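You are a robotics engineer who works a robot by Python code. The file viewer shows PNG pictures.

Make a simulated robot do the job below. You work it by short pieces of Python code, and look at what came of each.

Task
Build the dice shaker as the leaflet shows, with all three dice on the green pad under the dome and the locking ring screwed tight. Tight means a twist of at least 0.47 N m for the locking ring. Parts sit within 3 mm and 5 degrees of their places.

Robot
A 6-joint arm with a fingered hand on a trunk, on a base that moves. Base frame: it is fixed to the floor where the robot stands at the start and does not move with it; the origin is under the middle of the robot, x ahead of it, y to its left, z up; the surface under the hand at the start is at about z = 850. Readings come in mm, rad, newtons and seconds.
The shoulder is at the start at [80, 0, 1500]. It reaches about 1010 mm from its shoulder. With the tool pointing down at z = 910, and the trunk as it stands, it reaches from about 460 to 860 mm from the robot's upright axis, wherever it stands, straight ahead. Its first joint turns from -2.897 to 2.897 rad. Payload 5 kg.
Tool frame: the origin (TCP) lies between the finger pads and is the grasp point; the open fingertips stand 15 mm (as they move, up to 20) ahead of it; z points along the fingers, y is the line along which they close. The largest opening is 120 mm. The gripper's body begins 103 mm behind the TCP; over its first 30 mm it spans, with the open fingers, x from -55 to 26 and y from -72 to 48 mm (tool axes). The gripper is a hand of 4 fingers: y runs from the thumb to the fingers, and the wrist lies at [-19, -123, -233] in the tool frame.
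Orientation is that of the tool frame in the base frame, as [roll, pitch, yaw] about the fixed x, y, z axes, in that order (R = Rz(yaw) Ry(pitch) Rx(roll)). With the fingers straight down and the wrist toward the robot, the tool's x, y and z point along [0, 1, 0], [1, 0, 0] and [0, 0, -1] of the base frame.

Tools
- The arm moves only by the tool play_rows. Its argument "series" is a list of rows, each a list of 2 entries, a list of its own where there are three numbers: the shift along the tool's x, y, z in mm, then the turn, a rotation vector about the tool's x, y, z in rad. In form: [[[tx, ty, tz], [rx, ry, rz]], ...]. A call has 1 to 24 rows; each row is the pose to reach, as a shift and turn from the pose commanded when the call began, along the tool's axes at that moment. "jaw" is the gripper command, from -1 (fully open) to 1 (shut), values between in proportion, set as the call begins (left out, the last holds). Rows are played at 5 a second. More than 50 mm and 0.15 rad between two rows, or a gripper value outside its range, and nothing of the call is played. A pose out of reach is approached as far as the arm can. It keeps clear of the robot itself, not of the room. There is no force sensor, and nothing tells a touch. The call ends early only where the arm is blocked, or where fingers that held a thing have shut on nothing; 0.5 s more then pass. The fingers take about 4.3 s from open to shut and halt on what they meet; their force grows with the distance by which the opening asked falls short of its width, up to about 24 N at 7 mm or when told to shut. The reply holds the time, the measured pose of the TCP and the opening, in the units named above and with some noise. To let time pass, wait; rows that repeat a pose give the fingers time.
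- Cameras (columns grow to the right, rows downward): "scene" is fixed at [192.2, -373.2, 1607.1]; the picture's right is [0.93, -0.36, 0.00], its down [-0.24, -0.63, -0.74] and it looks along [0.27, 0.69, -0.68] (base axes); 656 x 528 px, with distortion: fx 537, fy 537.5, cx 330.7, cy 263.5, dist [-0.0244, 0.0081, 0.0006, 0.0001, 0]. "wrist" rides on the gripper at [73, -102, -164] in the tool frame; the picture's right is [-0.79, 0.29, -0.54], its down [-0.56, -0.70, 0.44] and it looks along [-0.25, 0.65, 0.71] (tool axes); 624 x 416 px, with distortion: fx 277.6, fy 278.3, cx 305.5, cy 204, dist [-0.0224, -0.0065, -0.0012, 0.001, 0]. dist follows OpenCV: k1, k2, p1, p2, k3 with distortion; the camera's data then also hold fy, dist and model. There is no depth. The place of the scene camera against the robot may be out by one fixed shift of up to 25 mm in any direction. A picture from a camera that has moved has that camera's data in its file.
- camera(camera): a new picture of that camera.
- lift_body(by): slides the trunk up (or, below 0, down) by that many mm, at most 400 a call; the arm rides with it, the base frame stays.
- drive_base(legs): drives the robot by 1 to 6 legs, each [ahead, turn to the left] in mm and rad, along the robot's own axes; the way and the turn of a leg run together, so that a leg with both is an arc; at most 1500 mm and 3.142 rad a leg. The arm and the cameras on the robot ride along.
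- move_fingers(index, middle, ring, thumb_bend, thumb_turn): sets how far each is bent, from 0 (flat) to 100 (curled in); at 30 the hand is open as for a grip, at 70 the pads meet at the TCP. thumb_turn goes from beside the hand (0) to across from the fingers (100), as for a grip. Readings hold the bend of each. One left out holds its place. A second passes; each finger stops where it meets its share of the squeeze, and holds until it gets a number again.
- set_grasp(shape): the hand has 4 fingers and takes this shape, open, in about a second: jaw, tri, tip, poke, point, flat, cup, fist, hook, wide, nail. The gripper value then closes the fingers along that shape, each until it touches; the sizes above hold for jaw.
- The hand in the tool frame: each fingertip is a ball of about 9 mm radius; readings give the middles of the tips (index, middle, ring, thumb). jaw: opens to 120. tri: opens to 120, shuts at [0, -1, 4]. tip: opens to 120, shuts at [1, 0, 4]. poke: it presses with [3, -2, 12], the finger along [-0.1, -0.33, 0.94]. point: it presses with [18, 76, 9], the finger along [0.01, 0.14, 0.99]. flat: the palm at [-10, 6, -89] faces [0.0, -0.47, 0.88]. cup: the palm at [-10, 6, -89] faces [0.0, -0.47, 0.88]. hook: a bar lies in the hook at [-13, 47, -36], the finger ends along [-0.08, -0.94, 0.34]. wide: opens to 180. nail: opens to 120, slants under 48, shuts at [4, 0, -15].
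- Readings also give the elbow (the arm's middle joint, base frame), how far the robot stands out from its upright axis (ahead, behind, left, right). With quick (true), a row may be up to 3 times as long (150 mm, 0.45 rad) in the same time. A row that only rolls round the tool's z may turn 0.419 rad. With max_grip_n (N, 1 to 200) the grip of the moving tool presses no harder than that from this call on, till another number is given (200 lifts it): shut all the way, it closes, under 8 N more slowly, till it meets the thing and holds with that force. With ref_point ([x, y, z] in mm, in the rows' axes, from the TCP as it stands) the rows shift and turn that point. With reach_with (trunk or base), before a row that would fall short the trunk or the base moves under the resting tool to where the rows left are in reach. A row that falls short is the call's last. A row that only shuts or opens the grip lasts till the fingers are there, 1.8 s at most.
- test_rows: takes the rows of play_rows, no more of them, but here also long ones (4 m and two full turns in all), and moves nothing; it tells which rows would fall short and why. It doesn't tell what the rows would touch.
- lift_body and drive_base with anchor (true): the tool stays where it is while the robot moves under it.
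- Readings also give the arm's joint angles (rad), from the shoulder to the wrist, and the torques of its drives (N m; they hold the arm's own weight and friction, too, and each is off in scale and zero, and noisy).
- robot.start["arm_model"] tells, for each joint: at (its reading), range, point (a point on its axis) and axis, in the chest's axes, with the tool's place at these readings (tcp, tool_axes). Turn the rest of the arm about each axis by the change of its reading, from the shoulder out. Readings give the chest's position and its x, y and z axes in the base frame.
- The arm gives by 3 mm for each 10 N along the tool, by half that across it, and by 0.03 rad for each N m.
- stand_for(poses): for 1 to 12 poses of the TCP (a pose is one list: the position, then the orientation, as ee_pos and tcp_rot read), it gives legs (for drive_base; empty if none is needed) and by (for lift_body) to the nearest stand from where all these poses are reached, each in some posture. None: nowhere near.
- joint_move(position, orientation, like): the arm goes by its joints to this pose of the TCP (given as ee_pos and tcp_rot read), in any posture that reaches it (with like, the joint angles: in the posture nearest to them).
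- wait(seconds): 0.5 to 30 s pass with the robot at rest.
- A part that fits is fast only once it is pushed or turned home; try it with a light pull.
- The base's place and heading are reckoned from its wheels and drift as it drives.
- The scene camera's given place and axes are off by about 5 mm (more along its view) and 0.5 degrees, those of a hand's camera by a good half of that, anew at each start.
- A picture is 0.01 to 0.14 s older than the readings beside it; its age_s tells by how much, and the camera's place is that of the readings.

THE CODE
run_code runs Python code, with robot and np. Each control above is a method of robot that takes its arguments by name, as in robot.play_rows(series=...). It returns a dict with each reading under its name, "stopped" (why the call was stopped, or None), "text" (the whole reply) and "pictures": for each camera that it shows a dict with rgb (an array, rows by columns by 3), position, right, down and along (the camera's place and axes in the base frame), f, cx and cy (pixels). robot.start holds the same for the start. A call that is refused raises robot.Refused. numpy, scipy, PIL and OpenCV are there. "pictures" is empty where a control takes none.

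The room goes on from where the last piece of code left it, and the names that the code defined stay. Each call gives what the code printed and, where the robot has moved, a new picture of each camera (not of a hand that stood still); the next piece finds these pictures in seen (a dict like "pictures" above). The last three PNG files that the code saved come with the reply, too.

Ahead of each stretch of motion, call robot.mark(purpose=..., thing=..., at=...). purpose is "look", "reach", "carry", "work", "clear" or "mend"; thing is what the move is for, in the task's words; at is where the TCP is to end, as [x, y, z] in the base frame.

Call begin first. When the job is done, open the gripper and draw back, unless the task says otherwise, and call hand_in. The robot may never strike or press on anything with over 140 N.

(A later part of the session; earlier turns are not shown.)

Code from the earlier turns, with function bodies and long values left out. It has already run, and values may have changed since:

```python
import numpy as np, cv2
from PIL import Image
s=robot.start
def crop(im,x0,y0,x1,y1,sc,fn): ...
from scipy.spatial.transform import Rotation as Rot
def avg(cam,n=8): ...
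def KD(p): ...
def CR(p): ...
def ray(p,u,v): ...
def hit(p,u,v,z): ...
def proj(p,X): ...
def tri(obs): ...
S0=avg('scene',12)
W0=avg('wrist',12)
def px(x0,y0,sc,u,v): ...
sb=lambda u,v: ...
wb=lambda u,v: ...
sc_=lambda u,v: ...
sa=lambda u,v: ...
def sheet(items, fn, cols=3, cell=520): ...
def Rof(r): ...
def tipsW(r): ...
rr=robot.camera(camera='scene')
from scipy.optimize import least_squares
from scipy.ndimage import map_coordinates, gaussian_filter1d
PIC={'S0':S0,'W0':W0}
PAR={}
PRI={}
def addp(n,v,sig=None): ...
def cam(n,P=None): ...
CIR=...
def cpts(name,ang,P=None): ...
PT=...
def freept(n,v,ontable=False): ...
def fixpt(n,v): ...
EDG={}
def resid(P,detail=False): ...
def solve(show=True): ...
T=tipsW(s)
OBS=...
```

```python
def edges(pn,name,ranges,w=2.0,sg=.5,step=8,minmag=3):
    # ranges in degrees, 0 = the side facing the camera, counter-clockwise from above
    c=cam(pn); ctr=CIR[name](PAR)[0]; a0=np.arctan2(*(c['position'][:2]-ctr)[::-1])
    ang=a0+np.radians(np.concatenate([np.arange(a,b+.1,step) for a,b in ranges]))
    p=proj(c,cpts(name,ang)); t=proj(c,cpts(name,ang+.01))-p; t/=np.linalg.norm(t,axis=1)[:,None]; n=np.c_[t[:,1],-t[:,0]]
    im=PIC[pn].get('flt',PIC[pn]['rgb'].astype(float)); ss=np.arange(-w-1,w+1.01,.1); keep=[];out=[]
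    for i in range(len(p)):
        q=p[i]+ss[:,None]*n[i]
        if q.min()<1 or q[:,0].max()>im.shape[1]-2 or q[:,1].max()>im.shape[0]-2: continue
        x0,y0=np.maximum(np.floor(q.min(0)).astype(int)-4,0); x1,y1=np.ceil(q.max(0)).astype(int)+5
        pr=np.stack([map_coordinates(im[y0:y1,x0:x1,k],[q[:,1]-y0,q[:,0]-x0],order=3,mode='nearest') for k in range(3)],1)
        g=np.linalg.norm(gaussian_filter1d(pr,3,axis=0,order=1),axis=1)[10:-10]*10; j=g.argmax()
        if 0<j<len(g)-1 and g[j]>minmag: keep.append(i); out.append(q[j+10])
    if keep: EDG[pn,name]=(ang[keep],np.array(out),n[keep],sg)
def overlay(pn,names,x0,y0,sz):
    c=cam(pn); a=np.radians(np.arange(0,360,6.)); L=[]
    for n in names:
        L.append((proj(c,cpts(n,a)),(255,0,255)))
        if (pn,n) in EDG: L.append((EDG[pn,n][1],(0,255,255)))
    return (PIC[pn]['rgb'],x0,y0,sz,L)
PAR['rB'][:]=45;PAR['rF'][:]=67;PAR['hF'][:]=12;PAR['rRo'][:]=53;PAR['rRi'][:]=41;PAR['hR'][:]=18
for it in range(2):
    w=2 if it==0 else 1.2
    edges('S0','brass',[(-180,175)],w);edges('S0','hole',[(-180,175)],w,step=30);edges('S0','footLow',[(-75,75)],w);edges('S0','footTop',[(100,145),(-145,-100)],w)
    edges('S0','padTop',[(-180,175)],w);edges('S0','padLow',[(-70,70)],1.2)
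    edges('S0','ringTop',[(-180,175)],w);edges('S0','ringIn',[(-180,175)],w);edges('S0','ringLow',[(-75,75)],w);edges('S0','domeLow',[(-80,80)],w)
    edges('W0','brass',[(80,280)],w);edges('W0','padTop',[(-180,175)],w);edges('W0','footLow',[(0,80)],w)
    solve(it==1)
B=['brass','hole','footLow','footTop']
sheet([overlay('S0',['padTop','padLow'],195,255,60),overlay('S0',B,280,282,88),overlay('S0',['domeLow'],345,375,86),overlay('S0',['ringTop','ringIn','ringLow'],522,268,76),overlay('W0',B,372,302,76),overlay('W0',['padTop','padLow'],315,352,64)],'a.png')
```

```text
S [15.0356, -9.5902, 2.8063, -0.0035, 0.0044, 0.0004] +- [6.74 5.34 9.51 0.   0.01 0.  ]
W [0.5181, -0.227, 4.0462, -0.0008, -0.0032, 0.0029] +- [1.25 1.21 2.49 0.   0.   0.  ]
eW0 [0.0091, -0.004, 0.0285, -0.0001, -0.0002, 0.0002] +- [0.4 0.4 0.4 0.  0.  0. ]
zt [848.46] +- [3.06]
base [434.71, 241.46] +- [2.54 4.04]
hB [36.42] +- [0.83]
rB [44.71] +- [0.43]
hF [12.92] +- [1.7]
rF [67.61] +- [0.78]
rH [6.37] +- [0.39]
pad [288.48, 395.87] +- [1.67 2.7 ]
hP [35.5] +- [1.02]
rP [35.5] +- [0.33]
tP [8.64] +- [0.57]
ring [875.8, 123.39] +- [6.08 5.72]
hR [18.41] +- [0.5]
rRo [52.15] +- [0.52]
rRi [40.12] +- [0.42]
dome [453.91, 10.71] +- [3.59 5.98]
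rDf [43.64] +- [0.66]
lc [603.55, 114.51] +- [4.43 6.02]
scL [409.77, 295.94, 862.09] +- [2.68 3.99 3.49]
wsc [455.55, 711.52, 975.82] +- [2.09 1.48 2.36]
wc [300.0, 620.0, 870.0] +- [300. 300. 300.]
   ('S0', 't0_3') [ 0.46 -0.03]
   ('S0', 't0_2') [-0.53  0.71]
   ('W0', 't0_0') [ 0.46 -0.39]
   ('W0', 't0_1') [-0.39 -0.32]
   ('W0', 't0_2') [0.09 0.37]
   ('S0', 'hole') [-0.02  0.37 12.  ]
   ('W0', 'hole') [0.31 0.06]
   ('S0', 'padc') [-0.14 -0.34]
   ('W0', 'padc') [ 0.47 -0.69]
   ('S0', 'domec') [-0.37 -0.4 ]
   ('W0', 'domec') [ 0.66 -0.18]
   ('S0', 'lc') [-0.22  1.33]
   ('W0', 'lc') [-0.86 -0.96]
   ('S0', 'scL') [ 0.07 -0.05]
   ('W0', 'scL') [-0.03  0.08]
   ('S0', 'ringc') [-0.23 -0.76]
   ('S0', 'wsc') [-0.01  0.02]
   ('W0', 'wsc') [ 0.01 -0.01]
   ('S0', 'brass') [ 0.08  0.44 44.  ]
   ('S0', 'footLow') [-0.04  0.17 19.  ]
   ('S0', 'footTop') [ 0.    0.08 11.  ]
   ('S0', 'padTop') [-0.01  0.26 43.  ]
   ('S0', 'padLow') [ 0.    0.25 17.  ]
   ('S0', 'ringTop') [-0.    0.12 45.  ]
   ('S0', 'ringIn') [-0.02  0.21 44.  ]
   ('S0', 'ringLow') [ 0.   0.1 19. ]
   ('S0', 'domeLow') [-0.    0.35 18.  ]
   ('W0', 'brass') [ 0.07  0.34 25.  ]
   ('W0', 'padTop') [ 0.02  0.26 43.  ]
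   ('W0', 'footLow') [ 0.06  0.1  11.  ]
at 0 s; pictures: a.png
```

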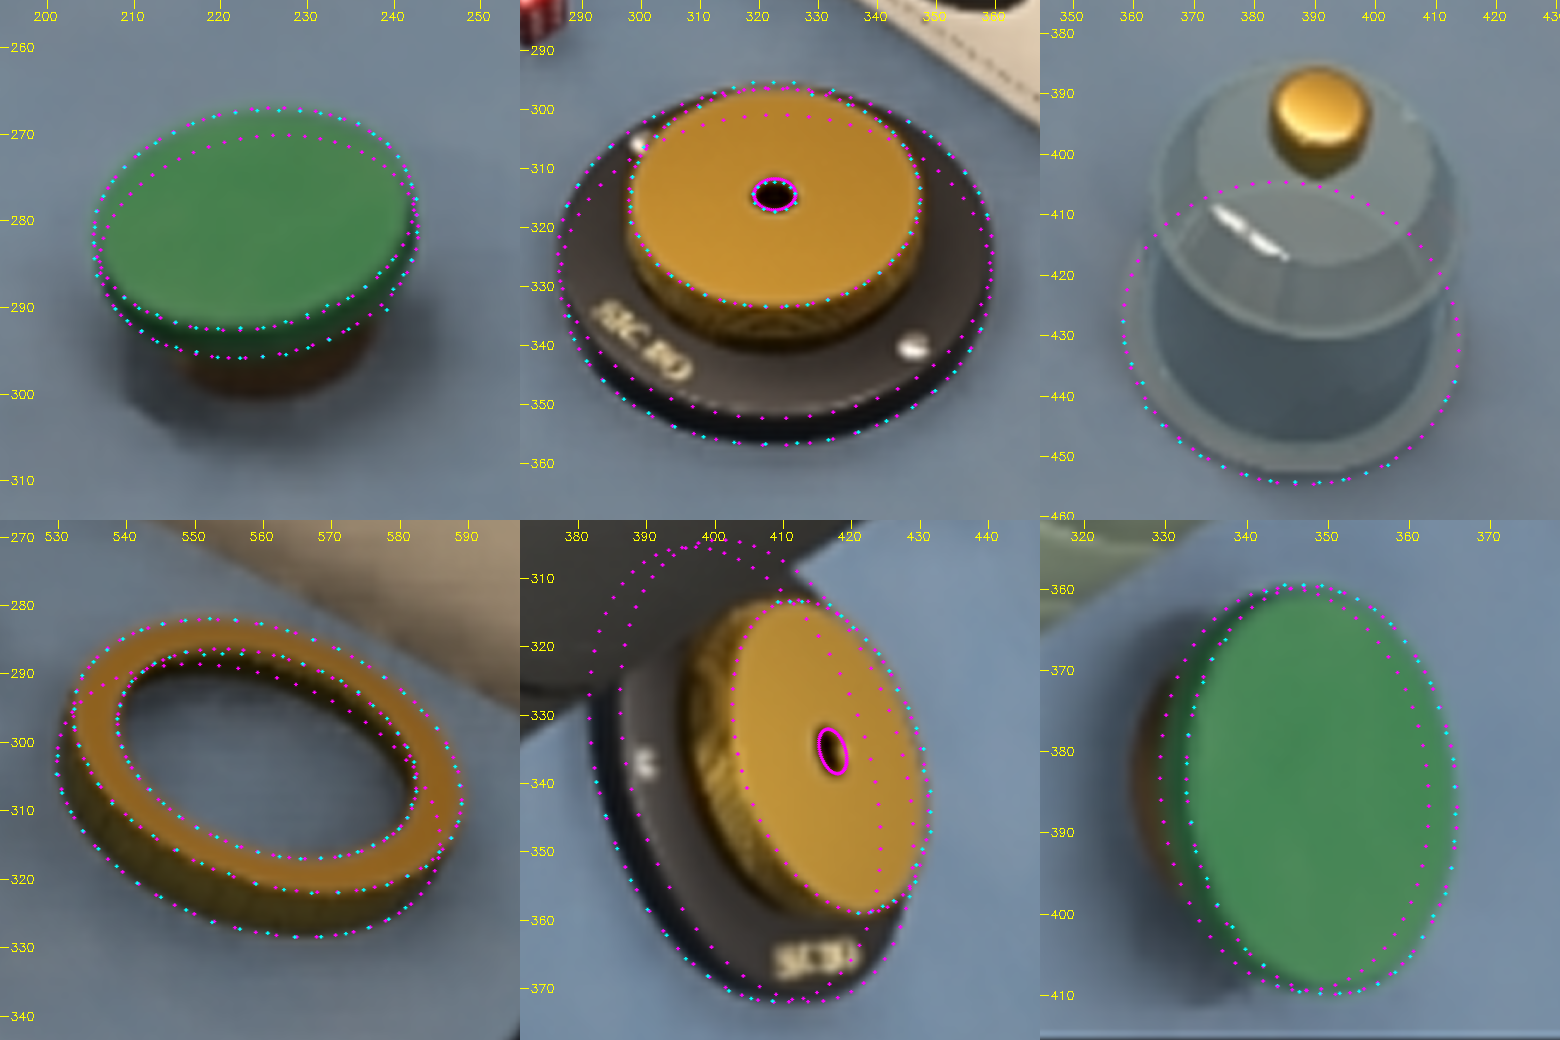

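```python
AM=s['arm_model']; JI=[0,1,3,4,5,6]
Q0=np.array(AM['at']); JP=np.array(AM['point']); JA=np.array(AM['axis']); RNG=np.array(AM['range'])
TA=np.array(AM['tool_axes']).T
def fk(q,chest=(0.5,0.4,1499.4),full=False):
    R=np.eye(3);t=np.array(chest,float);pts=[];axs=[]
    for j in JI:
        pts.append(R@JP[j]+t);axs.append(R@JA[j])
        Rj=Rot.from_rotvec(JA[j]/np.linalg.norm(JA[j])*(q[j]-Q0[j])).as_matrix()
        t=t+R@(JP[j]-Rj@JP[j]);R=R@Rj
    p=R@np.array(AM['tcp'])+t
    return (p,R@TA,np.array(pts),np.array(axs)) if full else (p,R@TA)
def ik(p,R,q0,cz=1499.4):
    def f(x):
        q=np.zeros(7);q[JI]=x;pp,RR=fk(q,(.5,.4,cz))
        return np.r_[pp-p,200*Rot.from_matrix(RR@R.T).as_rotvec()]
    o=least_squares(f,np.clip(np.array(q0)[JI],RNG[JI,0]+1e-3,RNG[JI,1]-1e-3),bounds=(RNG[JI,0],RNG[JI,1]))
    q=np.zeros(7);q[JI]=o.x;return q,np.linalg.norm(o.fun)
def Rt(yaw,ty=0,tx=0):
    # yaw (deg): heading of tool y; ty, tx: tilts about tool y, x
    a=np.radians(yaw);y=np.array([np.cos(a),np.sin(a),0]);z=np.array([0,0,-1.]);x=np.cross(y,z)
    return np.c_[x,y,z]@Rot.from_rotvec([0,np.radians(ty),0]).as_matrix()@Rot.from_rotvec([np.radians(tx),0,0]).as_matrix()
c=cam('S0');zt=PAR['zt'][0]
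L1=hit(c,280,241.5,zt);L2=hit(c,437,351,zt);L3=hit(c,*sa(1130,985),zt)
V=(L1-L2)/np.linalg.norm(L1-L2);U=np.array([V[1],-V[0],0]);print('U',U,np.degrees(np.arctan2(U[1],U[0])))
uv=lambda X:np.array([X@U,X@V,X[2]])
print(uv(L1),uv(L2),uv(L3))
for z in(1120,1130,1140):print(uv(hit(c,329.5,107.3,z)),uv(hit(c,515.5,195,z)))
print('table',uv(hit(c,121,281,zt)),uv(hit(c,620,309,zt)))
for n in('base','pad','ring','dome'):print(n,uv(np.r_[PAR[n],zt]))
sheet([(S0['rgb'],269,270,24),(S0['rgb'],488,394,24),(S0['rgb'],499,269,24)],'a.png')
for z in (925,930,935,940): print(hit(c,391,392,z))
```

```text
U [0.92 0.4  0.  ] 23.743706019256276
[601.15 288.06 848.46] [ 601.15 -137.2   848.46] [ 791.94 -138.1   848.46]
[ 741.59  275.43 1120.  ] [ 739.86 -141.15 1120.  ]
[ 727.38  261.23 1130.  ] [ 725.69 -146.89 1130.  ]
[ 713.18  247.03 1140.  ] [ 711.52 -152.63 1140.  ]
table [291.17 422.95 848.46] [ 934.68 -327.55  848.46]
base [495.14  45.98 848.46]
pad [423.46 246.2  848.46]
ring [ 851.35 -239.69  848.46]
dome [ 419.8  -172.97  848.46]
[462.91  24.94 925.  ]
[461.07  22.06 930.  ]
[459.22  19.18 935.  ]
[457.38  16.31 940.  ]
at 0 s; pictures: a.png
```

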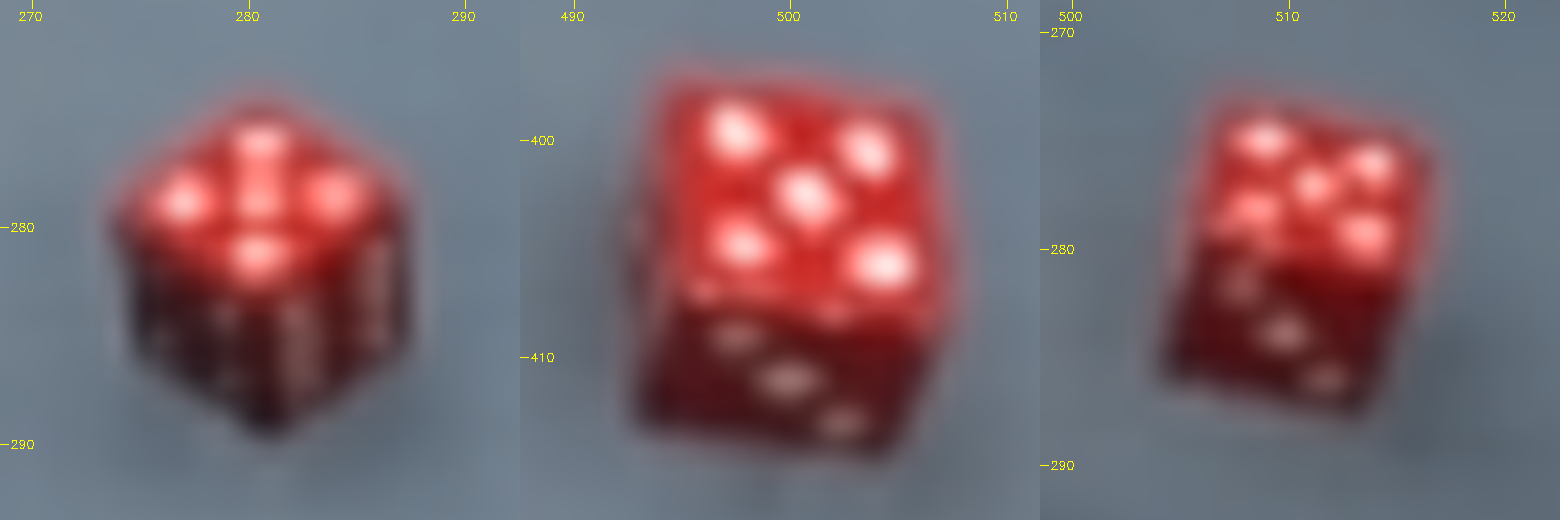

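```python
k=520/24
pips={'d1':[px(269,270,k,*a) for a in[(259,200),(260,141),(336,196),(257,253),(184,201)]],
'd2':[px(488,394,k,a-520,b) for a,b in[(806,196),(736,133),(869,153),(885,265),(744,246)]],
'd3':[px(499,269,k,a-1040,b) for a,b in[(1314,186),(1265,140),(1372,164),(1365,232),(1257,209)]]}
def diefit(c,pp,z):
    P=np.array([hit(c,*a,z) for a in pp]);m=P.mean(0);d=P[1:]-m
    a=np.angle(np.sum(np.exp(4j*(np.arctan2(d[:,1],d[:,0])-np.pi/4))))/4
    return m,np.degrees(a)%90,np.linalg.norm(d,axis=1)
for n,pp in pips.items(): m,a,r=diefit(c,pp,zt+16);print(n,m,uv(m),a,r)
def rep(name,p,R,cz=1499.4,q0=Q0):
    q,e=ik(np.array(p,float),R,q0,cz);_,_,pts,ax=fk(q,(.5,.4,cz),True)
    print(name,'cz',cz,'q',q[JI],'err %.1f'%e,'elbow',uv(pts[2]).round(),'wrist',uv(pts[4]).round(),'cam',uv(p+R@[73,-102,-164]).round());return q
qq=Q0
for yaw in(0,24,45,60): qq=rep('pad %d'%yaw,[288,396,890],Rt(yaw),q0=qq)
for yaw in(114,84,54,24,-6,-36,-66): qq=rep('base %d'%yaw,[435,241,900],Rt(yaw),q0=qq)
q1=rep('base',[435,241,900],Rt(24))
for cz in(1499,1400,1300):
  for ty in(0,25,-25): rep('d3 %d'%ty,[828,215,866],Rt(50,ty),cz,q1)
  for yaw in(8,24,40): rep('ring %d'%yaw,[876,123,866],Rt(yaw),cz,q1)
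```

```text
d1 [396.36 377.87 864.46] [514.96 186.29 864.46] 26.529214712597554 [7.55 7.05 7.18 6.9 ]
d2 [641.18 -22.83 864.46] [ 577.72 -279.07  864.46] 59.83815487157128 [6.97 6.71 7.2  6.99]
d3 [828.88 215.15 864.46] [ 845.35 -136.81  864.46] 50.42606109694962 [6.88 6.77 6.84 6.82]
pad 0 cz 1499.4 q [-1.35  0.02  1.76 -0.63 -1.6   1.27] err 0.0 elbow [ 100.    4. 1093.] wrist [ 303.  278. 1123.] cam [ 359.  354. 1054.]
pad 24 cz 1499.4 q [-1.27 -0.09  1.87 -0.48 -1.34  0.85] err 0.0 elbow [  76.  -30. 1090.] wrist [ 300.  227. 1123.] cam [ 321.  319. 1054.]
pad 45 cz 1499.4 q [-1.14 -0.13  1.91 -0.23 -1.17  0.38] err 0.0 elbow [  62.  -43. 1091.] wrist [ 316.  184. 1123.] cam [ 302.  278. 1054.]
pad 60 cz 1499.4 q [-1.04 -0.14  1.91  0.   -1.13 -0.  ] err 0.0 elbow [  60.  -42. 1091.] wrist [ 335.  158. 1123.] cam [ 298.  245. 1054.]
base 114 cz 1499.4 q [-0.31  0.16  1.61  0.66 -1.79 -1.53] err 0.0 elbow [ 176.  -43. 1104.] wrist [ 515.  -77. 1133.] cam [ 423.  -57. 1064.]
base 84 cz 1499.4 q [-0.31  0.    1.8   0.58 -1.52 -1.1 ] err 0.0 elbow [ 113.  -36. 1092.] wrist [ 451.  -71. 1133.] cam [ 381.   -7. 1064.]
base 54 cz 1499.4 q [-0.41 -0.13  1.94  0.33 -1.25 -0.55] err 0.0 elbow [  59.  -32. 1091.] wrist [ 399.  -33. 1133.] cam [ 370.   57. 1064.]
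base 24 cz 1499.4 q [-0.61 -0.18  1.99 -0.12 -1.17  0.2 ] err 0.0 elbow [  39.  -39. 1092.] wrist [ 372.   25. 1133.] cam [ 393.  118. 1064.]
base -6 cz 1499.4 q [-0.79 -0.12  1.93 -0.5  -1.39  0.88] err 0.0 elbow [  64.  -36. 1091.] wrist [ 379.   90. 1133.] cam [ 443.  159. 1064.]
base -36 cz 1499.4 q [-0.88  0.02  1.79 -0.65 -1.72  1.39] err 0.0 elbow [ 114.  -12. 1093.] wrist [ 417.  142. 1133.] cam [ 507.  170. 1064.]
base -66 cz 1499.4 q [-0.88  0.17  1.59 -0.64 -2.    1.83] err 0.0 elbow [ 170.   16. 1105.] wrist [ 475.  168. 1133.] cam [ 568.  148. 1064.]
base cz 1499.4 q [-0.61 -0.18  1.99 -0.12 -1.17  0.2 ] err 0.0 elbow [  39.  -39. 1092.] wrist [ 372.   25. 1133.] cam [ 393.  118. 1064.]
d3 0 cz 1499 q [-0.17  0.93  0.21  0.64 -0.6  -1.11] err 36.4 elbow [ 413. -115. 1286.] wrist [ 696. -185. 1107.] cam [ 721. -116. 1030.]
d3 25 cz 1499 q [-0.1   0.93  0.21  0.85 -0.78 -1.06] err 81.0 elbow [ 405. -140. 1286.] wrist [ 683. -231. 1107.] cam [ 754. -185. 1045.]
d3 -25 cz 1499 q [-0.28  0.89  0.21  0.17 -0.34 -0.88] err 2.9 elbow [ 412.  -79. 1274.] wrist [ 695. -118. 1086.] cam [693. -60. 984.]
ring 8 cz 1499 q [-0.13  0.92  0.21 -0.02 -0.4   0.01] err 33.5 elbow [ 407. -129. 1284.] wrist [ 687. -210. 1103.] cam [ 773. -142. 1030.]
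ring 24 cz 1499 q [-0.09  0.92  0.21  0.37 -0.44 -0.59] err 40.2 elbow [ 404. -142. 1285.] wrist [ 681. -234. 1106.] cam [ 749. -168. 1030.]
ring 40 cz 1499 q [-0.06  0.93  0.21  0.61 -0.53 -1.04] err 52.3 elbow [ 402. -153. 1287.] wrist [ 677. -253. 1110.] cam [ 733. -199. 1030.]
d3 0 cz 1400 q [-0.16  1.06  0.21  0.56 -0.83 -1.  ] err 2.5 elbow [ 436. -127. 1236.] wrist [ 739. -207. 1099.] cam [ 721. -116. 1030.]
d3 25 cz 1400 q [-0.08  1.05  0.21  0.8  -0.98 -0.96] err 49.1 elbow [ 425. -155. 1230.] wrist [ 718. -257. 1087.] cam [ 754. -185. 1045.]
d3 -25 cz 1400 q [-0.28  0.69  0.92  0.08 -0.85 -0.77] err 0.0 elbow [ 361.  -72. 1111.] wrist [ 698. -118. 1085.] cam [693. -60. 984.]
ring 8 cz 1400 q [-0.13  0.95  0.45  0.01 -0.75 -0.02] err 0.0 elbow [ 413. -132. 1195.] wrist [ 728. -225. 1099.] cam [ 773. -142. 1030.]
ring 24 cz 1400 q [-0.08  1.06  0.21  0.32 -0.67 -0.53] err 3.6 elbow [ 428. -155. 1236.] wrist [ 724. -258. 1099.] cam [ 749. -168. 1030.]
ring 40 cz 1400 q [-0.05  1.06  0.21  0.53 -0.75 -0.94] err 17.3 elbow [ 424. -167. 1237.] wrist [ 716. -279. 1100.] cam [ 733. -199. 1030.]
d3 0 cz 1300 q [-0.16  0.93  0.78  0.43 -1.23 -0.76] err 0.0 elbow [ 412. -121. 1089.] wrist [ 743. -208. 1099.] cam [ 721. -116. 1030.]
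d3 25 cz 1300 q [-0.07  1.17  0.21  0.77 -1.16 -0.87] err 26.2 elbow [ 441. -165. 1178.] wrist [ 748. -276. 1076.] cam [ 754. -185. 1045.]
d3 -25 cz 1300 q [-0.28  0.71  1.17  0.06 -1.13 -0.75] err 0.0 elbow [ 366.  -73. 1017.] wrist [ 698. -118. 1085.] cam [693. -60. 984.]
ring 8 cz 1300 q [-0.13  0.89  0.87  0.01 -1.11 -0.01] err 0.0 elbow [ 401. -129. 1074.] wrist [ 728. -225. 1099.] cam [ 773. -142. 1030.]
ring 24 cz 1300 q [-0.08  0.94  0.77  0.23 -1.1  -0.38] err 0.0 elbow [ 406. -148. 1091.] wrist [ 729. -260. 1099.] cam [ 749. -168. 1030.]
ring 40 cz 1300 q [-0.04  1.06  0.52  0.43 -1.08 -0.77] err 0.0 elbow [ 422. -169. 1135.] wrist [ 739. -293. 1099.] cam [ 733. -199. 1030.]
at 0 s; pictures: none, as the robot has not moved
```

```python
from scipy.spatial.transform import Slerp
from scipy.interpolate import PchipInterpolator
CMD={'p':np.array(s['ee_pos'],float),'R':Rt(0)}
LOG=[]
def show(r):
    R=Rof(r)
    print('t',r['t'],'stop',r['stopped'],'pos',r['ee_pos'],'dpos',np.array(r['ee_pos'])-CMD['p'],'drot(mrad)',(1000*Rot.from_matrix(R@CMD['R'].T).as_rotvec()).round(1),'w',r['grip_width'],'cz',r['chest position'][2])
    print('   bend',r['bend'],'tips',r['fingertips'],'tq',r['joint torques'])
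def note(r,quiet=False):
    global last
    last=r;LOG.append(({k:v for k,v in r.items() if k!='pictures'},CMD['p'].copy(),CMD['R'].copy()))
    if not quiet: show(r)
    if r['stopped']: print(r['text'])
    return r
def torows(poses):
    return [[(CMD['R'].T@(p-CMD['p'])).tolist(),Rot.from_matrix(CMD['R'].T@R).as_rotvec().tolist()] for p,R in poses]
def play(poses,quiet=False,**kw):
    if 'open' in kw: kw['jaw']=float(1-kw.pop('open')/60)
    r=robot.play_rows(series=torows(poses),**kw)
    CMD['p'],CMD['R']=np.array(poses[-1][0],float),poses[-1][1]
    return note(r,quiet)
def path(wps,v=42,w=.125,nmin=2,start=None):
    st=start or (CMD['p'],CMD['R'])
    P=[st[0]];Rs=[st[1]]
    for p,R in wps: P.append(np.array(p,float));Rs.append(Rs[-1] if R is None else R)
    P=np.array(P);rot=Rot.from_matrix(np.array(Rs))
    d=np.maximum(np.linalg.norm(np.diff(P,axis=0),axis=1)/v,(rot[:-1].inv()*rot[1:]).magnitude()/w)+1e-6
    t=np.r_[0,np.cumsum(d)];f=PchipInterpolator(t,P);sl=Slerp(t,rot)
    tt=np.linspace(0,t[-1],600);rr=sl(tt)
    dd=np.maximum(np.linalg.norm(np.diff(f(tt),axis=0),axis=1)/v,(rr[:-1].inv()*rr[1:]).magnitude()/w)+1e-9
    S=np.r_[0,np.cumsum(dd)];n=nmin
    while True:
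        sp=np.minimum(1,np.minimum((np.arange(n)+1)/2.2,(n-np.arange(n))/2.8))
        if sp.sum()>=S[-1]:break
        n+=1
    ts=np.clip(np.interp(np.cumsum(sp)/sp.sum()*S[-1],S,tt),0,t[-1])
    return [(f(x),sl(x).as_matrix()) for x in ts]
def go(wps,v=42,w=.125,nmin=2,**kw): return play(path(wps,v,w,nmin),**kw)
def hold(n=1,**kw): return play([(CMD['p'],CMD['R'])]*n,**kw)
robot.mark(purpose='reach',thing='green pad',at=[288,398,890])
note(robot.set_grasp(shape='tri'))
r=go([([284,500,1060],Rt(6)),([288,398,945],Rt(10))],open=92)
print(r['text'])
```

```text
t 0.9 stop None pos [279.3, 659.5, 1138.7] dpos [-0.1  0.   0. ] drot(mrad) [ 0.  -0.6  3.2] w 118.3 cz 1499.4
   bend [31.0, 30.0, 94.0, 30.0, 97.0] tips [[11.2, 67.8, 4.1], [-10.8, 69.3, 5.0], [-33.0, -8.9, -62.6], [-0.3, -69.8, 2.0]] tq [1.06, 27.63, -0.99, 9.78, -1.51, 0.33, 0.0]
t 3.4 stop None pos [288.4, 396.2, 943.4] dpos [ 0.4 -1.8 -1.6] drot(mrad) [ 2.2 -1.2 -4.3] w 95.1 cz 1499.4
   bend [39.0, 39.0, 95.0, 38.0, 98.0] tips [[12.8, 55.6, 4.6], [-10.9, 55.4, 5.1], [-33.7, -8.2, -65.6], [-0.1, -57.2, 3.7]] tq [1.51, 9.82, -1.19, 9.73, -1.48, 0.49, 0.01]
t: 3.4
ee_pos: [288.4, 396.2, 943.4]
tcp_rot: [3.14, -0.002, 1.741]
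grip_width: 95.1
shape: tri
bend: [39.0, 39.0, 95.0, 38.0, 98.0]
fingertips: [[12.8, 55.6, 4.6], [-10.9, 55.4, 5.1], [-33.7, -8.2, -65.6], [-0.1, -57.2, 3.7]]
joint angles: [-1.323, -0.01, 0.0, 1.939, -0.583, -1.62, 1.031]
joint torques: [1.51, 9.82, -1.19, 9.73, -1.48, 0.49, 0.01]
elbow: [89.1, 33.4, 1092.6]
joints allow a turn about the tool's z of: [0.698, -2.618]
trunk travel left (down, up): [-779.0, 61.0]
robot x, y, heading: [1.9, -3.6, -0.004]
stands out: [378.0, 296.0, 465.0, 338.0]
chest position: [0.1, 0.0, 1499.4]
chest axes: [[1.0, 0.0, 0.0002], [0.0, 1.0, 0.0], [-0.0002, 0.0, 1.0]]
at 3 s; pictures: scene, wrist
```

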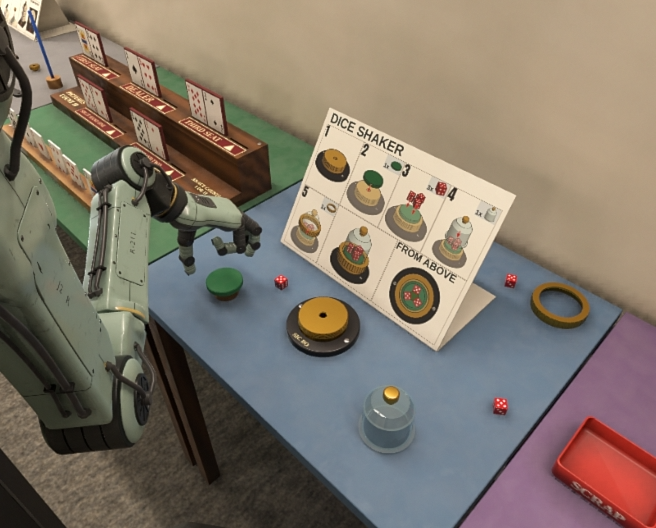

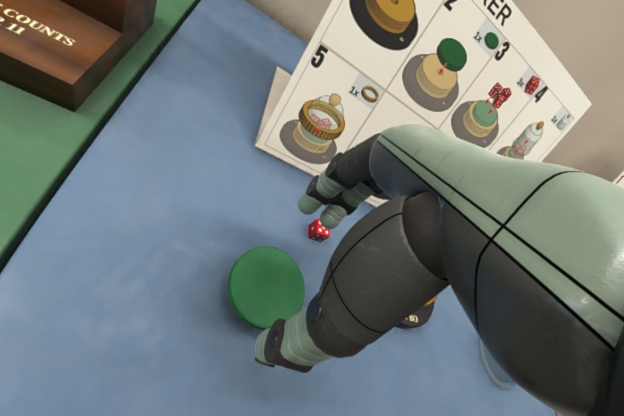

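```python
def snap(n,k=6):
    PIC[n]=avg('scene' if n[0]=='S' else 'wrist',k)
    if n[0]=='W': addp('e'+n,[0]*6,[.4]*3+[.0015]*3)
    return PIC[n]
W1=snap('W1');S1=snap('S1');r1=last
T=tipsW(last)
sheet([overlay('W1',['padTop','padLow'],215,235,110),(W1['rgb'],285,175,70,[(proj(cam('W1'),T),(255,0,255))]),(S1['rgb'],170,190,100,[(proj(cam('S1'),T),(255,0,255))]),(W1['rgb'],235,120,50),(W1['rgb'],565,80,50),(S1['rgb'],268,228,30)],'a.png')
crop(S1['rgb'],60,130,280,330,6,'b.png')
crop(W1['rgb'],260,0,600,180,4,'c.png')
```

```text
at 3 s; pictures: a.png, b.png, c.png
```

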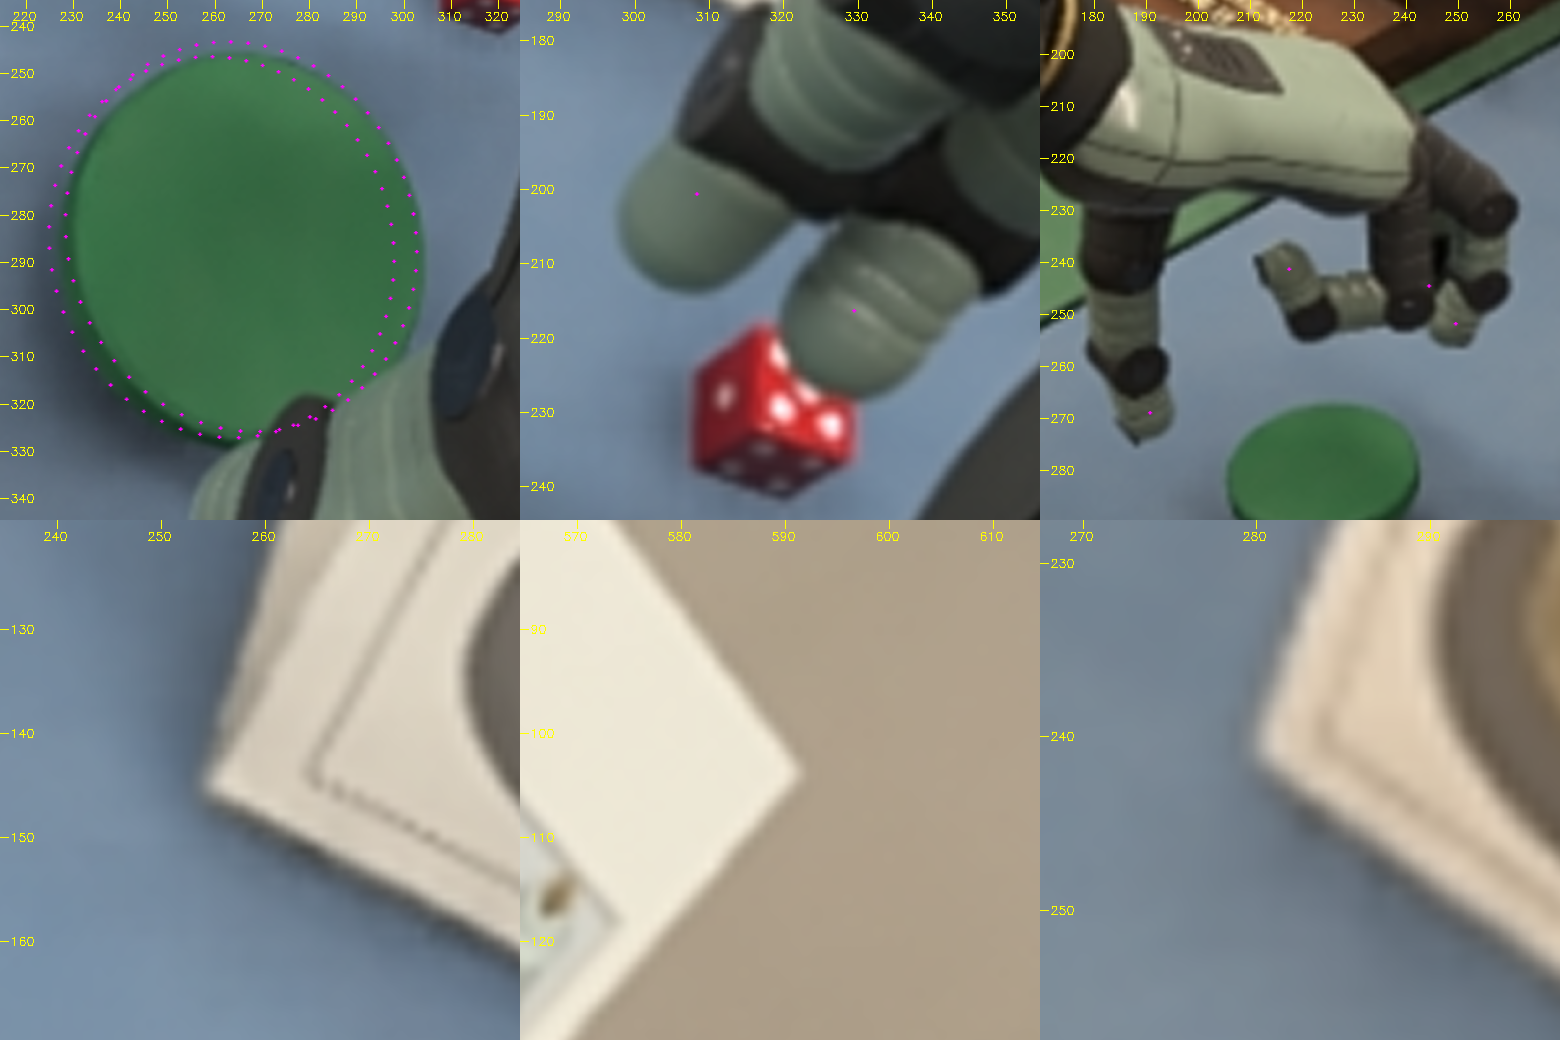

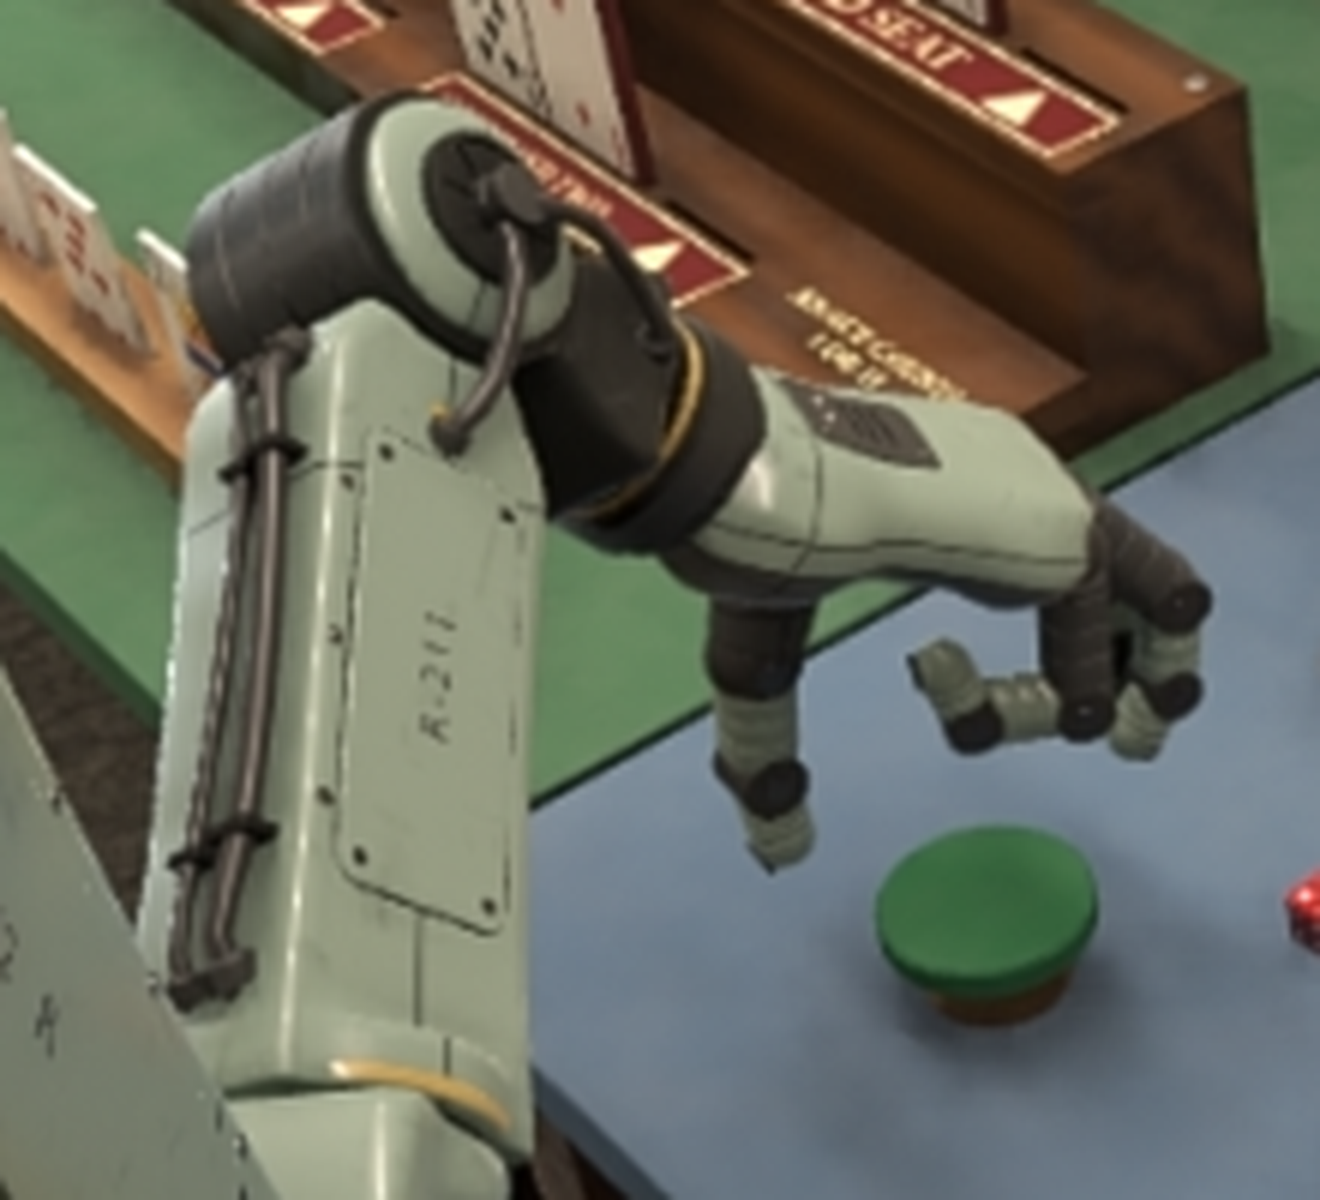

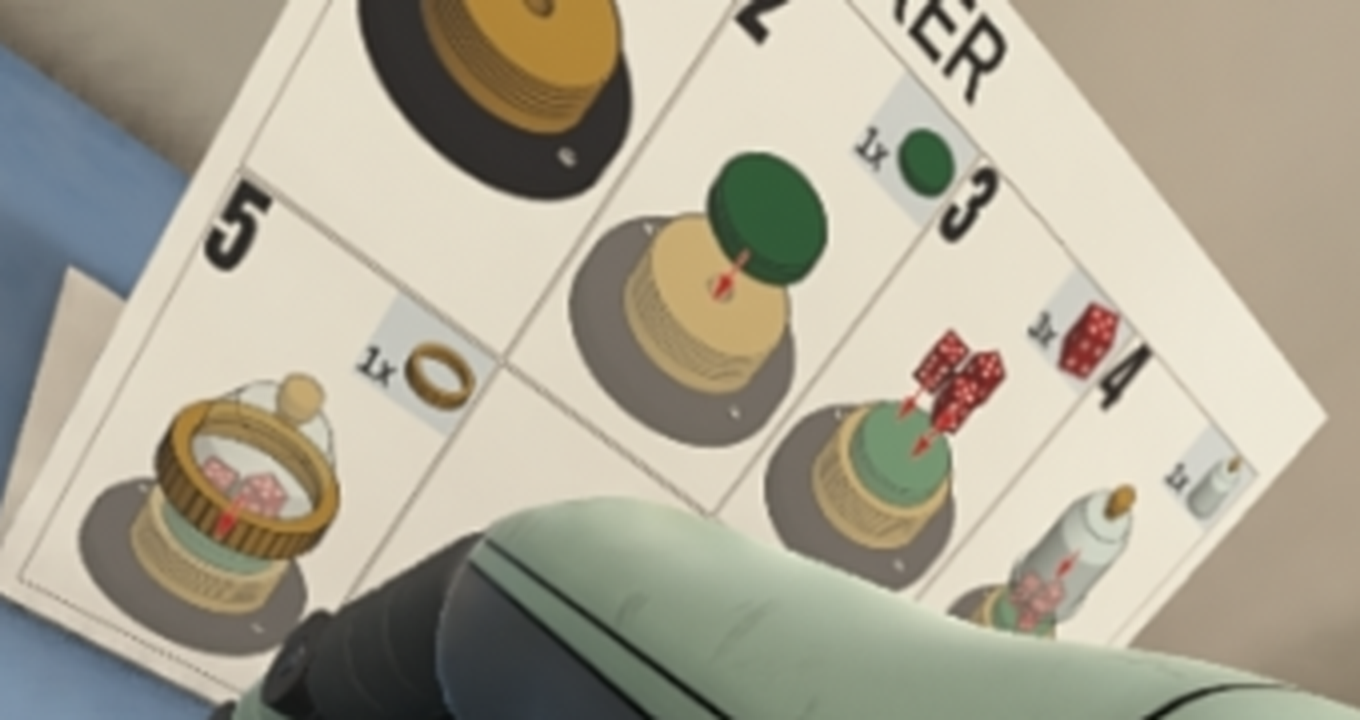

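```python
for i in range(4): fixpt('t1_%d'%i,T[i])
freept('lBL',L1,True);freept('lIn',L1+[5,-5,6]);freept('lTR',[738,175,1116]);freept('d1c',[396,378,865]);freept('wc',[300,620,850],True)
OBS+=[('W1','t1_0',(308.3,203.2),1.5),('W1','t1_1',(330,217.7),1.5),('S1','t1_3',(189.8,269),.8),('S1','t1_1',(249.3,251.6),.8),('S1','t1_2',(217,241),.8),
('W1','lBL',(253.6,145.5),.7),('S0','lBL',(279.7,241.3),.7),('W1','lIn',(264.2,144),.4),('S0','lIn',(283.6,240),.4),('W1','lTR',(591.8,103.7),.4),('S0','lTR',sa(1231,477),.4),
('W1','d1c',(323.2,226.8),.7),('S0','d1c',pips['d1'][0],.3),('S0','wc',px(0,0,4,849,883),.6),('W0','wc',(228,310),2.5),('W1','wc',(75,111),1.5)]
OBS=[o for o in OBS if not(o[0]=='W0' and o[1]=='wc')]
edges('W1','padTop',[(60,280)],3.5);solve(False)
edges('W1','padTop',[(50,300)],1.2);edges('W1','padLow',[(-85,-35)],1.5);solve()
sheet([overlay('W1',['padTop','padLow'],215,235,110),overlay('W1',B,385,280,60),overlay('W1',['domeLow'],465,330,70)],'a.png')
```

```text
S [16.6396, -11.0225, -1.4076, -0.0055, 0.0044, -0.0006] +- [3.95 3.42 3.87 0.   0.   0.  ]
W [0.0005, -0.7311, 3.1284, 0.0, -0.002, 0.0006] +- [0.94 0.78 1.27 0.   0.   0.  ]
eW0 [0.0729, 0.1978, 0.061, -0.0009, 0.0002, 0.0002] +- [0.38 0.44 0.4  0.   0.   0.  ]
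zt [849.0] +- [1.36]
base [435.7, 239.42] +- [1.06 1.1 ]
hB [36.23] +- [0.77]
rB [44.84] +- [0.22]
hF [12.1] +- [1.63]
rF [68.03] +- [0.51]
rH [6.39] +- [0.4]
pad [288.84, 394.29] +- [0.77 0.72]
hP [34.79] +- [0.9]
rP [35.62] +- [0.15]
tP [8.48] +- [0.52]
ring [878.12, 121.15] +- [2.93 2.45]
hR [18.47] +- [0.47]
rRo [52.28] +- [0.32]
rRi [40.22] +- [0.27]
dome [455.16, 7.97] +- [1.65 1.87]
rDf [43.79] +- [0.56]
lc [605.17, 112.14] +- [2.68 3.35]
scL [410.66, 294.05, 862.15] +- [1.73 2.03 2.28]
wsc [456.34, 711.57, 975.12] +- [1.55 1.1  1.6 ]
wc [310.68, 631.12] +- [1.49 2.08]
eW1 [-0.0729, -0.2158, -0.0358, 0.0009, -0.0004, -0.0001] +- [0.38 0.45 0.39 0.   0.   0.  ]
lBL [436.1, 502.12] +- [1.99 1.44]
lIn [440.36, 492.61, 860.23] +- [1.42 1.1  1.52]
lTR [742.16, 172.73, 1115.74] +- [2.24 2.04 1.76]
d1c [396.33, 372.77, 867.73] +- [1.05 1.07 1.31]
   ('S0', 't0_3') [ 0.47 -0.  ]
   ('S0', 't0_2') [-0.78  0.81]
   ('W0', 't0_0') [0.51 0.  ]
   ('W0', 't0_1') [-0.45  0.04]
   ('W0', 't0_2') [-0.09  0.75]
   ('S0', 'hole') [-0.02  0.39 12.  ]
   ('W0', 'hole') [0.34 0.08]
   ('S0', 'padc') [-0.16 -0.31]
   ('W0', 'padc') [ 0.48 -0.69]
   ('S0', 'domec') [-0.38 -0.42]
   ('W0', 'domec') [ 0.51 -0.18]
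   ('S0', 'lc') [-0.21  1.28]
   ('W0', 'lc') [-0.88 -0.9 ]
   ('S0', 'scL') [ 0.07 -0.05]
   ('W0', 'scL') [-0.03  0.09]
   ('S0', 'ringc') [-0.23 -0.76]
   ('S0', 'wsc') [-0.03  0.03]
   ('W0', 'wsc') [ 0.01 -0.02]
   ('W1', 't1_0') [ 0.51 -1.26]
   ('W1', 't1_1') [-0.16 -0.07]
   ('S1', 't1_3') [ 0.6  -0.59]
   ('S1', 't1_1') [-0.35 -0.21]
   ('S1', 't1_2') [ 0.03 -0.  ]
   ('W1', 'lBL') [-0.5   0.12]
   ('S0', 'lBL') [1.03 0.41]
   ('W1', 'lIn') [-0.01  0.02]
   ('S0', 'lIn') [ 0.01 -0.03]
   ('W1', 'lTR') [ 0.01 -0.06]
   ('S0', 'lTR') [-0.    0.07]
   ('W1', 'd1c') [-0.08  0.23]
   ('S0', 'd1c') [ 0.04 -0.06]
   ('S0', 'wc') [-0.01  0.08]
   ('W1', 'wc') [ 0.   -0.16]
   ('S0', 'brass') [ 0.06  0.42 44.  ]
   ('S0', 'footLow') [-0.05  0.18 19.  ]
   ('S0', 'footTop') [-0.    0.07 11.  ]
   ('S0', 'padTop') [-0.03  0.27 43.  ]
   ('S0', 'padLow') [ 0.02  0.26 17.  ]
   ('S0', 'ringTop') [-0.    0.12 45.  ]
   ('S0', 'ringIn') [-0.02  0.22 44.  ]
   ('S0', 'ringLow') [ 0.   0.1 19. ]
   ('S0', 'domeLow') [ 0.    0.35 18.  ]
   ('W0', 'brass') [ 0.1   0.34 25.  ]
   ('W0', 'padTop') [ 0.05  0.25 43.  ]
   ('W0', 'footLow') [ 0.09  0.14 11.  ]
   ('W1', 'padTop') [-0.04  0.4  28.  ]
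   ('W1', 'padLow') [0.08 0.18 7.  ]
at 3 s; pictures: a.png
```

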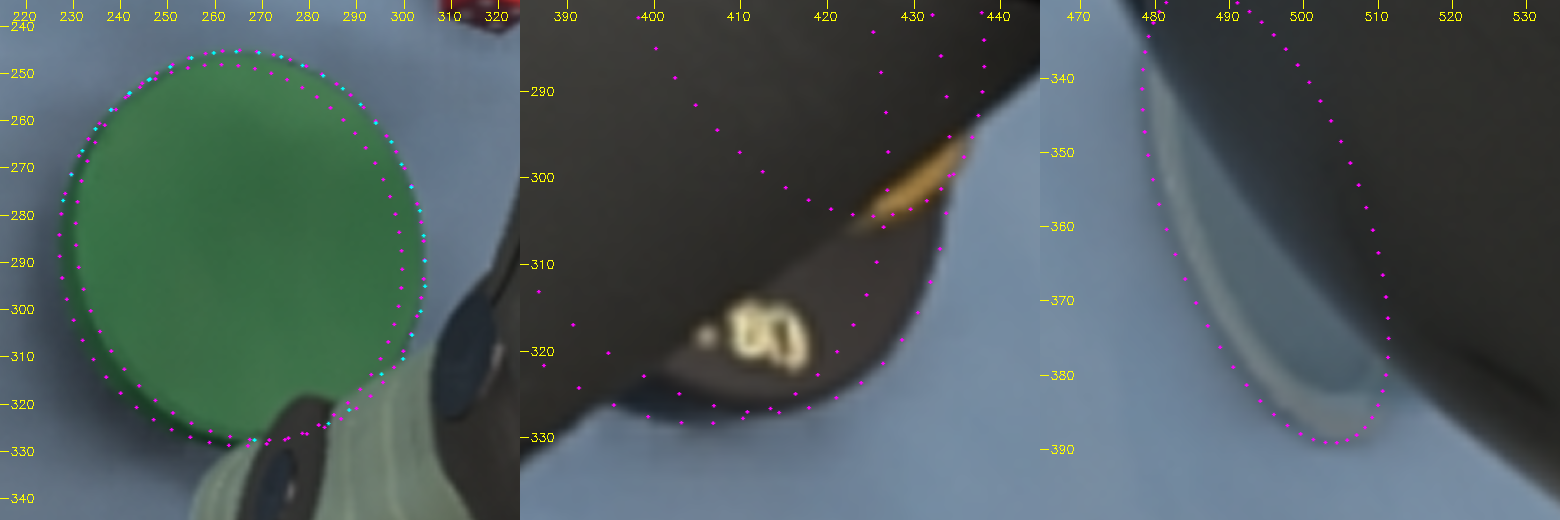

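```python
EDG.pop(('W1','padTop'));edges('W1','padTop',[(105,265),(-50,20)],1.2)
r=go([([288.4,395.6,887.0],Rt(10))],v=25)
print(tipsW(r))
W2=snap('W2');S2=snap('S2');T=tipsW(r)
o=overlay('W2',['padTop','padLow'],220,190,160);o[4].append((proj(cam('W2'),T),(255,255,0)))
sheet([o,(S2['rgb'],175,230,100,[(proj(cam('S2'),T),(255,0,255))])],'a.png',2,750)
```

```text
t 4.6 stop None pos [290.3, 392.7, 884.1] dpos [ 1.9 -2.9 -2.9] drot(mrad) [0.7 1.7 3.7] w 95.1 cz 1499.4
   bend [39.0, 39.0, 95.0, 38.0, 98.0] tips [[12.8, 55.6, 4.6], [-10.9, 55.4, 5.1], [-33.7, -8.2, -65.6], [-0.1, -57.2, 3.7]] tq [-0.46, 9.25, -1.24, 9.37, -1.55, 0.43, 0.15]
[[342.74 415.16 879.42]
 [346.75 391.8  878.9 ]
 [288.32 358.03 949.68]
 [234.02 382.46 880.49]]
at 5 s; pictures: scene, wrist, a.png
```

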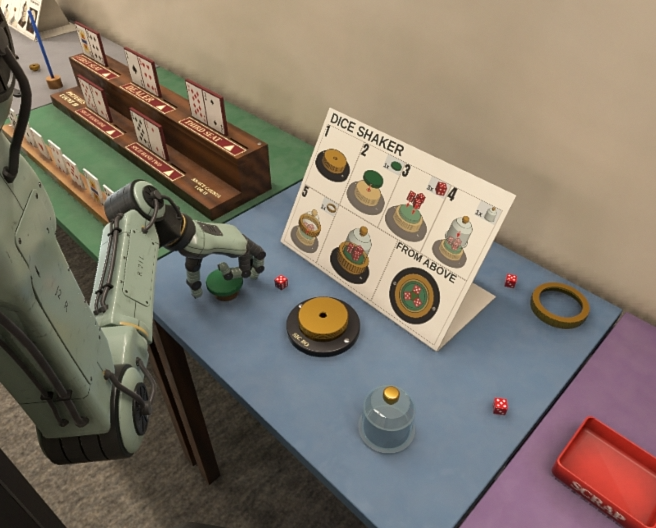

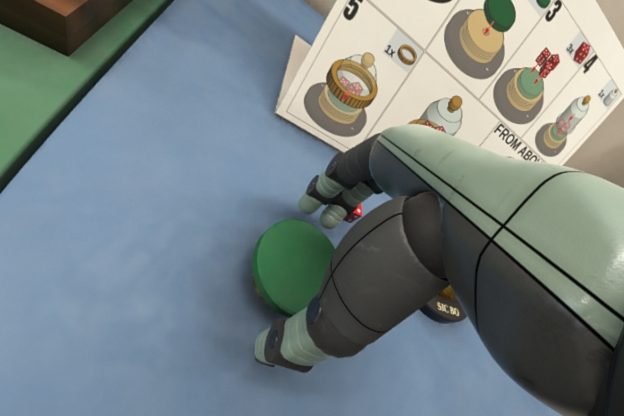

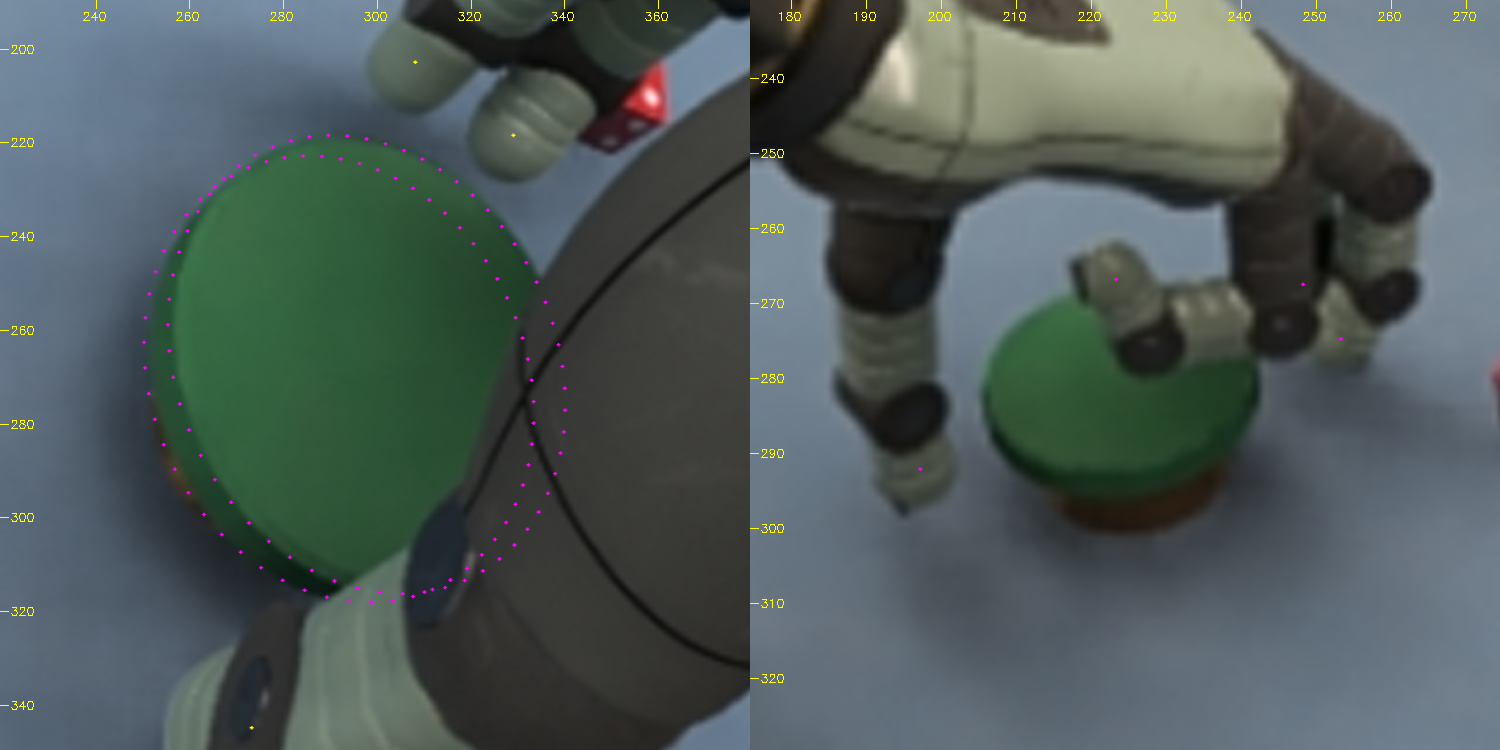

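```python
for rr,p,R in LOG:
    pf,Rf=fk(rr['joint angles'],rr['chest position'])
    print('fk-cmd',pf-p,(1000*Rot.from_matrix(Rf@R.T).as_rotvec()).round(1),'meas-cmd',rr['ee_pos']-p,(1000*Rot.from_matrix(Rof(rr)@R.T).as_rotvec()).round(1))
for n,rr in(('W0',s),('W1',r1),('W2',r)):
    print(Rof(rr).T@(PIC[n]['position']-rr['ee_pos']),np.round(Rof(rr).T@PIC[n]['along'],4).tolist())
for n in('eW0','eW1','eW2'): PRI[n]=(np.zeros(6),np.array([.8]*3+[.003]*3))
edges('W2','padTop',[(150,265),(-60,40)],2);edges('W2','padLow',[(-75,-25),(20,45)],2)
solve(False)
for k in('S','W','eW2','pad','zt','hP','tP','rP','base'):print(k,PAR[k])
sheet([overlay('W2',['padTop','padLow'],235,205,125),(W2['rgb'],265,90,50),(W2['rgb'],580,50,50)],'a.png')
```

```text
fk-cmd [-0.06 -1.33 -1.35] [-0.5  0.5  0.8] meas-cmd [-0.1  0.   0. ] [ 0.  -0.6  3.2]
fk-cmd [-0.08 -2.42 -2.76] [ 2.9 -0.5 -4.5] meas-cmd [ 0.4 -1.8 -1.6] [ 2.2 -1.2 -4.3]
fk-cmd [ 0.97 -1.49 -2.78] [3.4 1.4 3.6] meas-cmd [ 1.9 -2.9 -2.9] [0.7 1.7 3.7]
[  73.42 -101.07 -163.96] [-0.2541, 0.6518, 0.7146]
[  73.04 -102.81 -164.12] [-0.2516, 0.6513, 0.7158]
[  73.92 -103.42 -164.96] [-0.2527, 0.6543, 0.7127]
S [ 16.01 -12.21  -0.26  -0.01   0.    -0.  ]
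W [-0.45 -0.96  4.14 -0.   -0.   -0.  ]
eW2 [-0.38 -0.16 -0.13  0.   -0.   -0.  ]
pad [288.94 394.09]
zt [849.94]
hP [34.45]
tP [8.3]
rP [35.6]
base [435.47 239.4 ]
at 5 s; pictures: a.png
```

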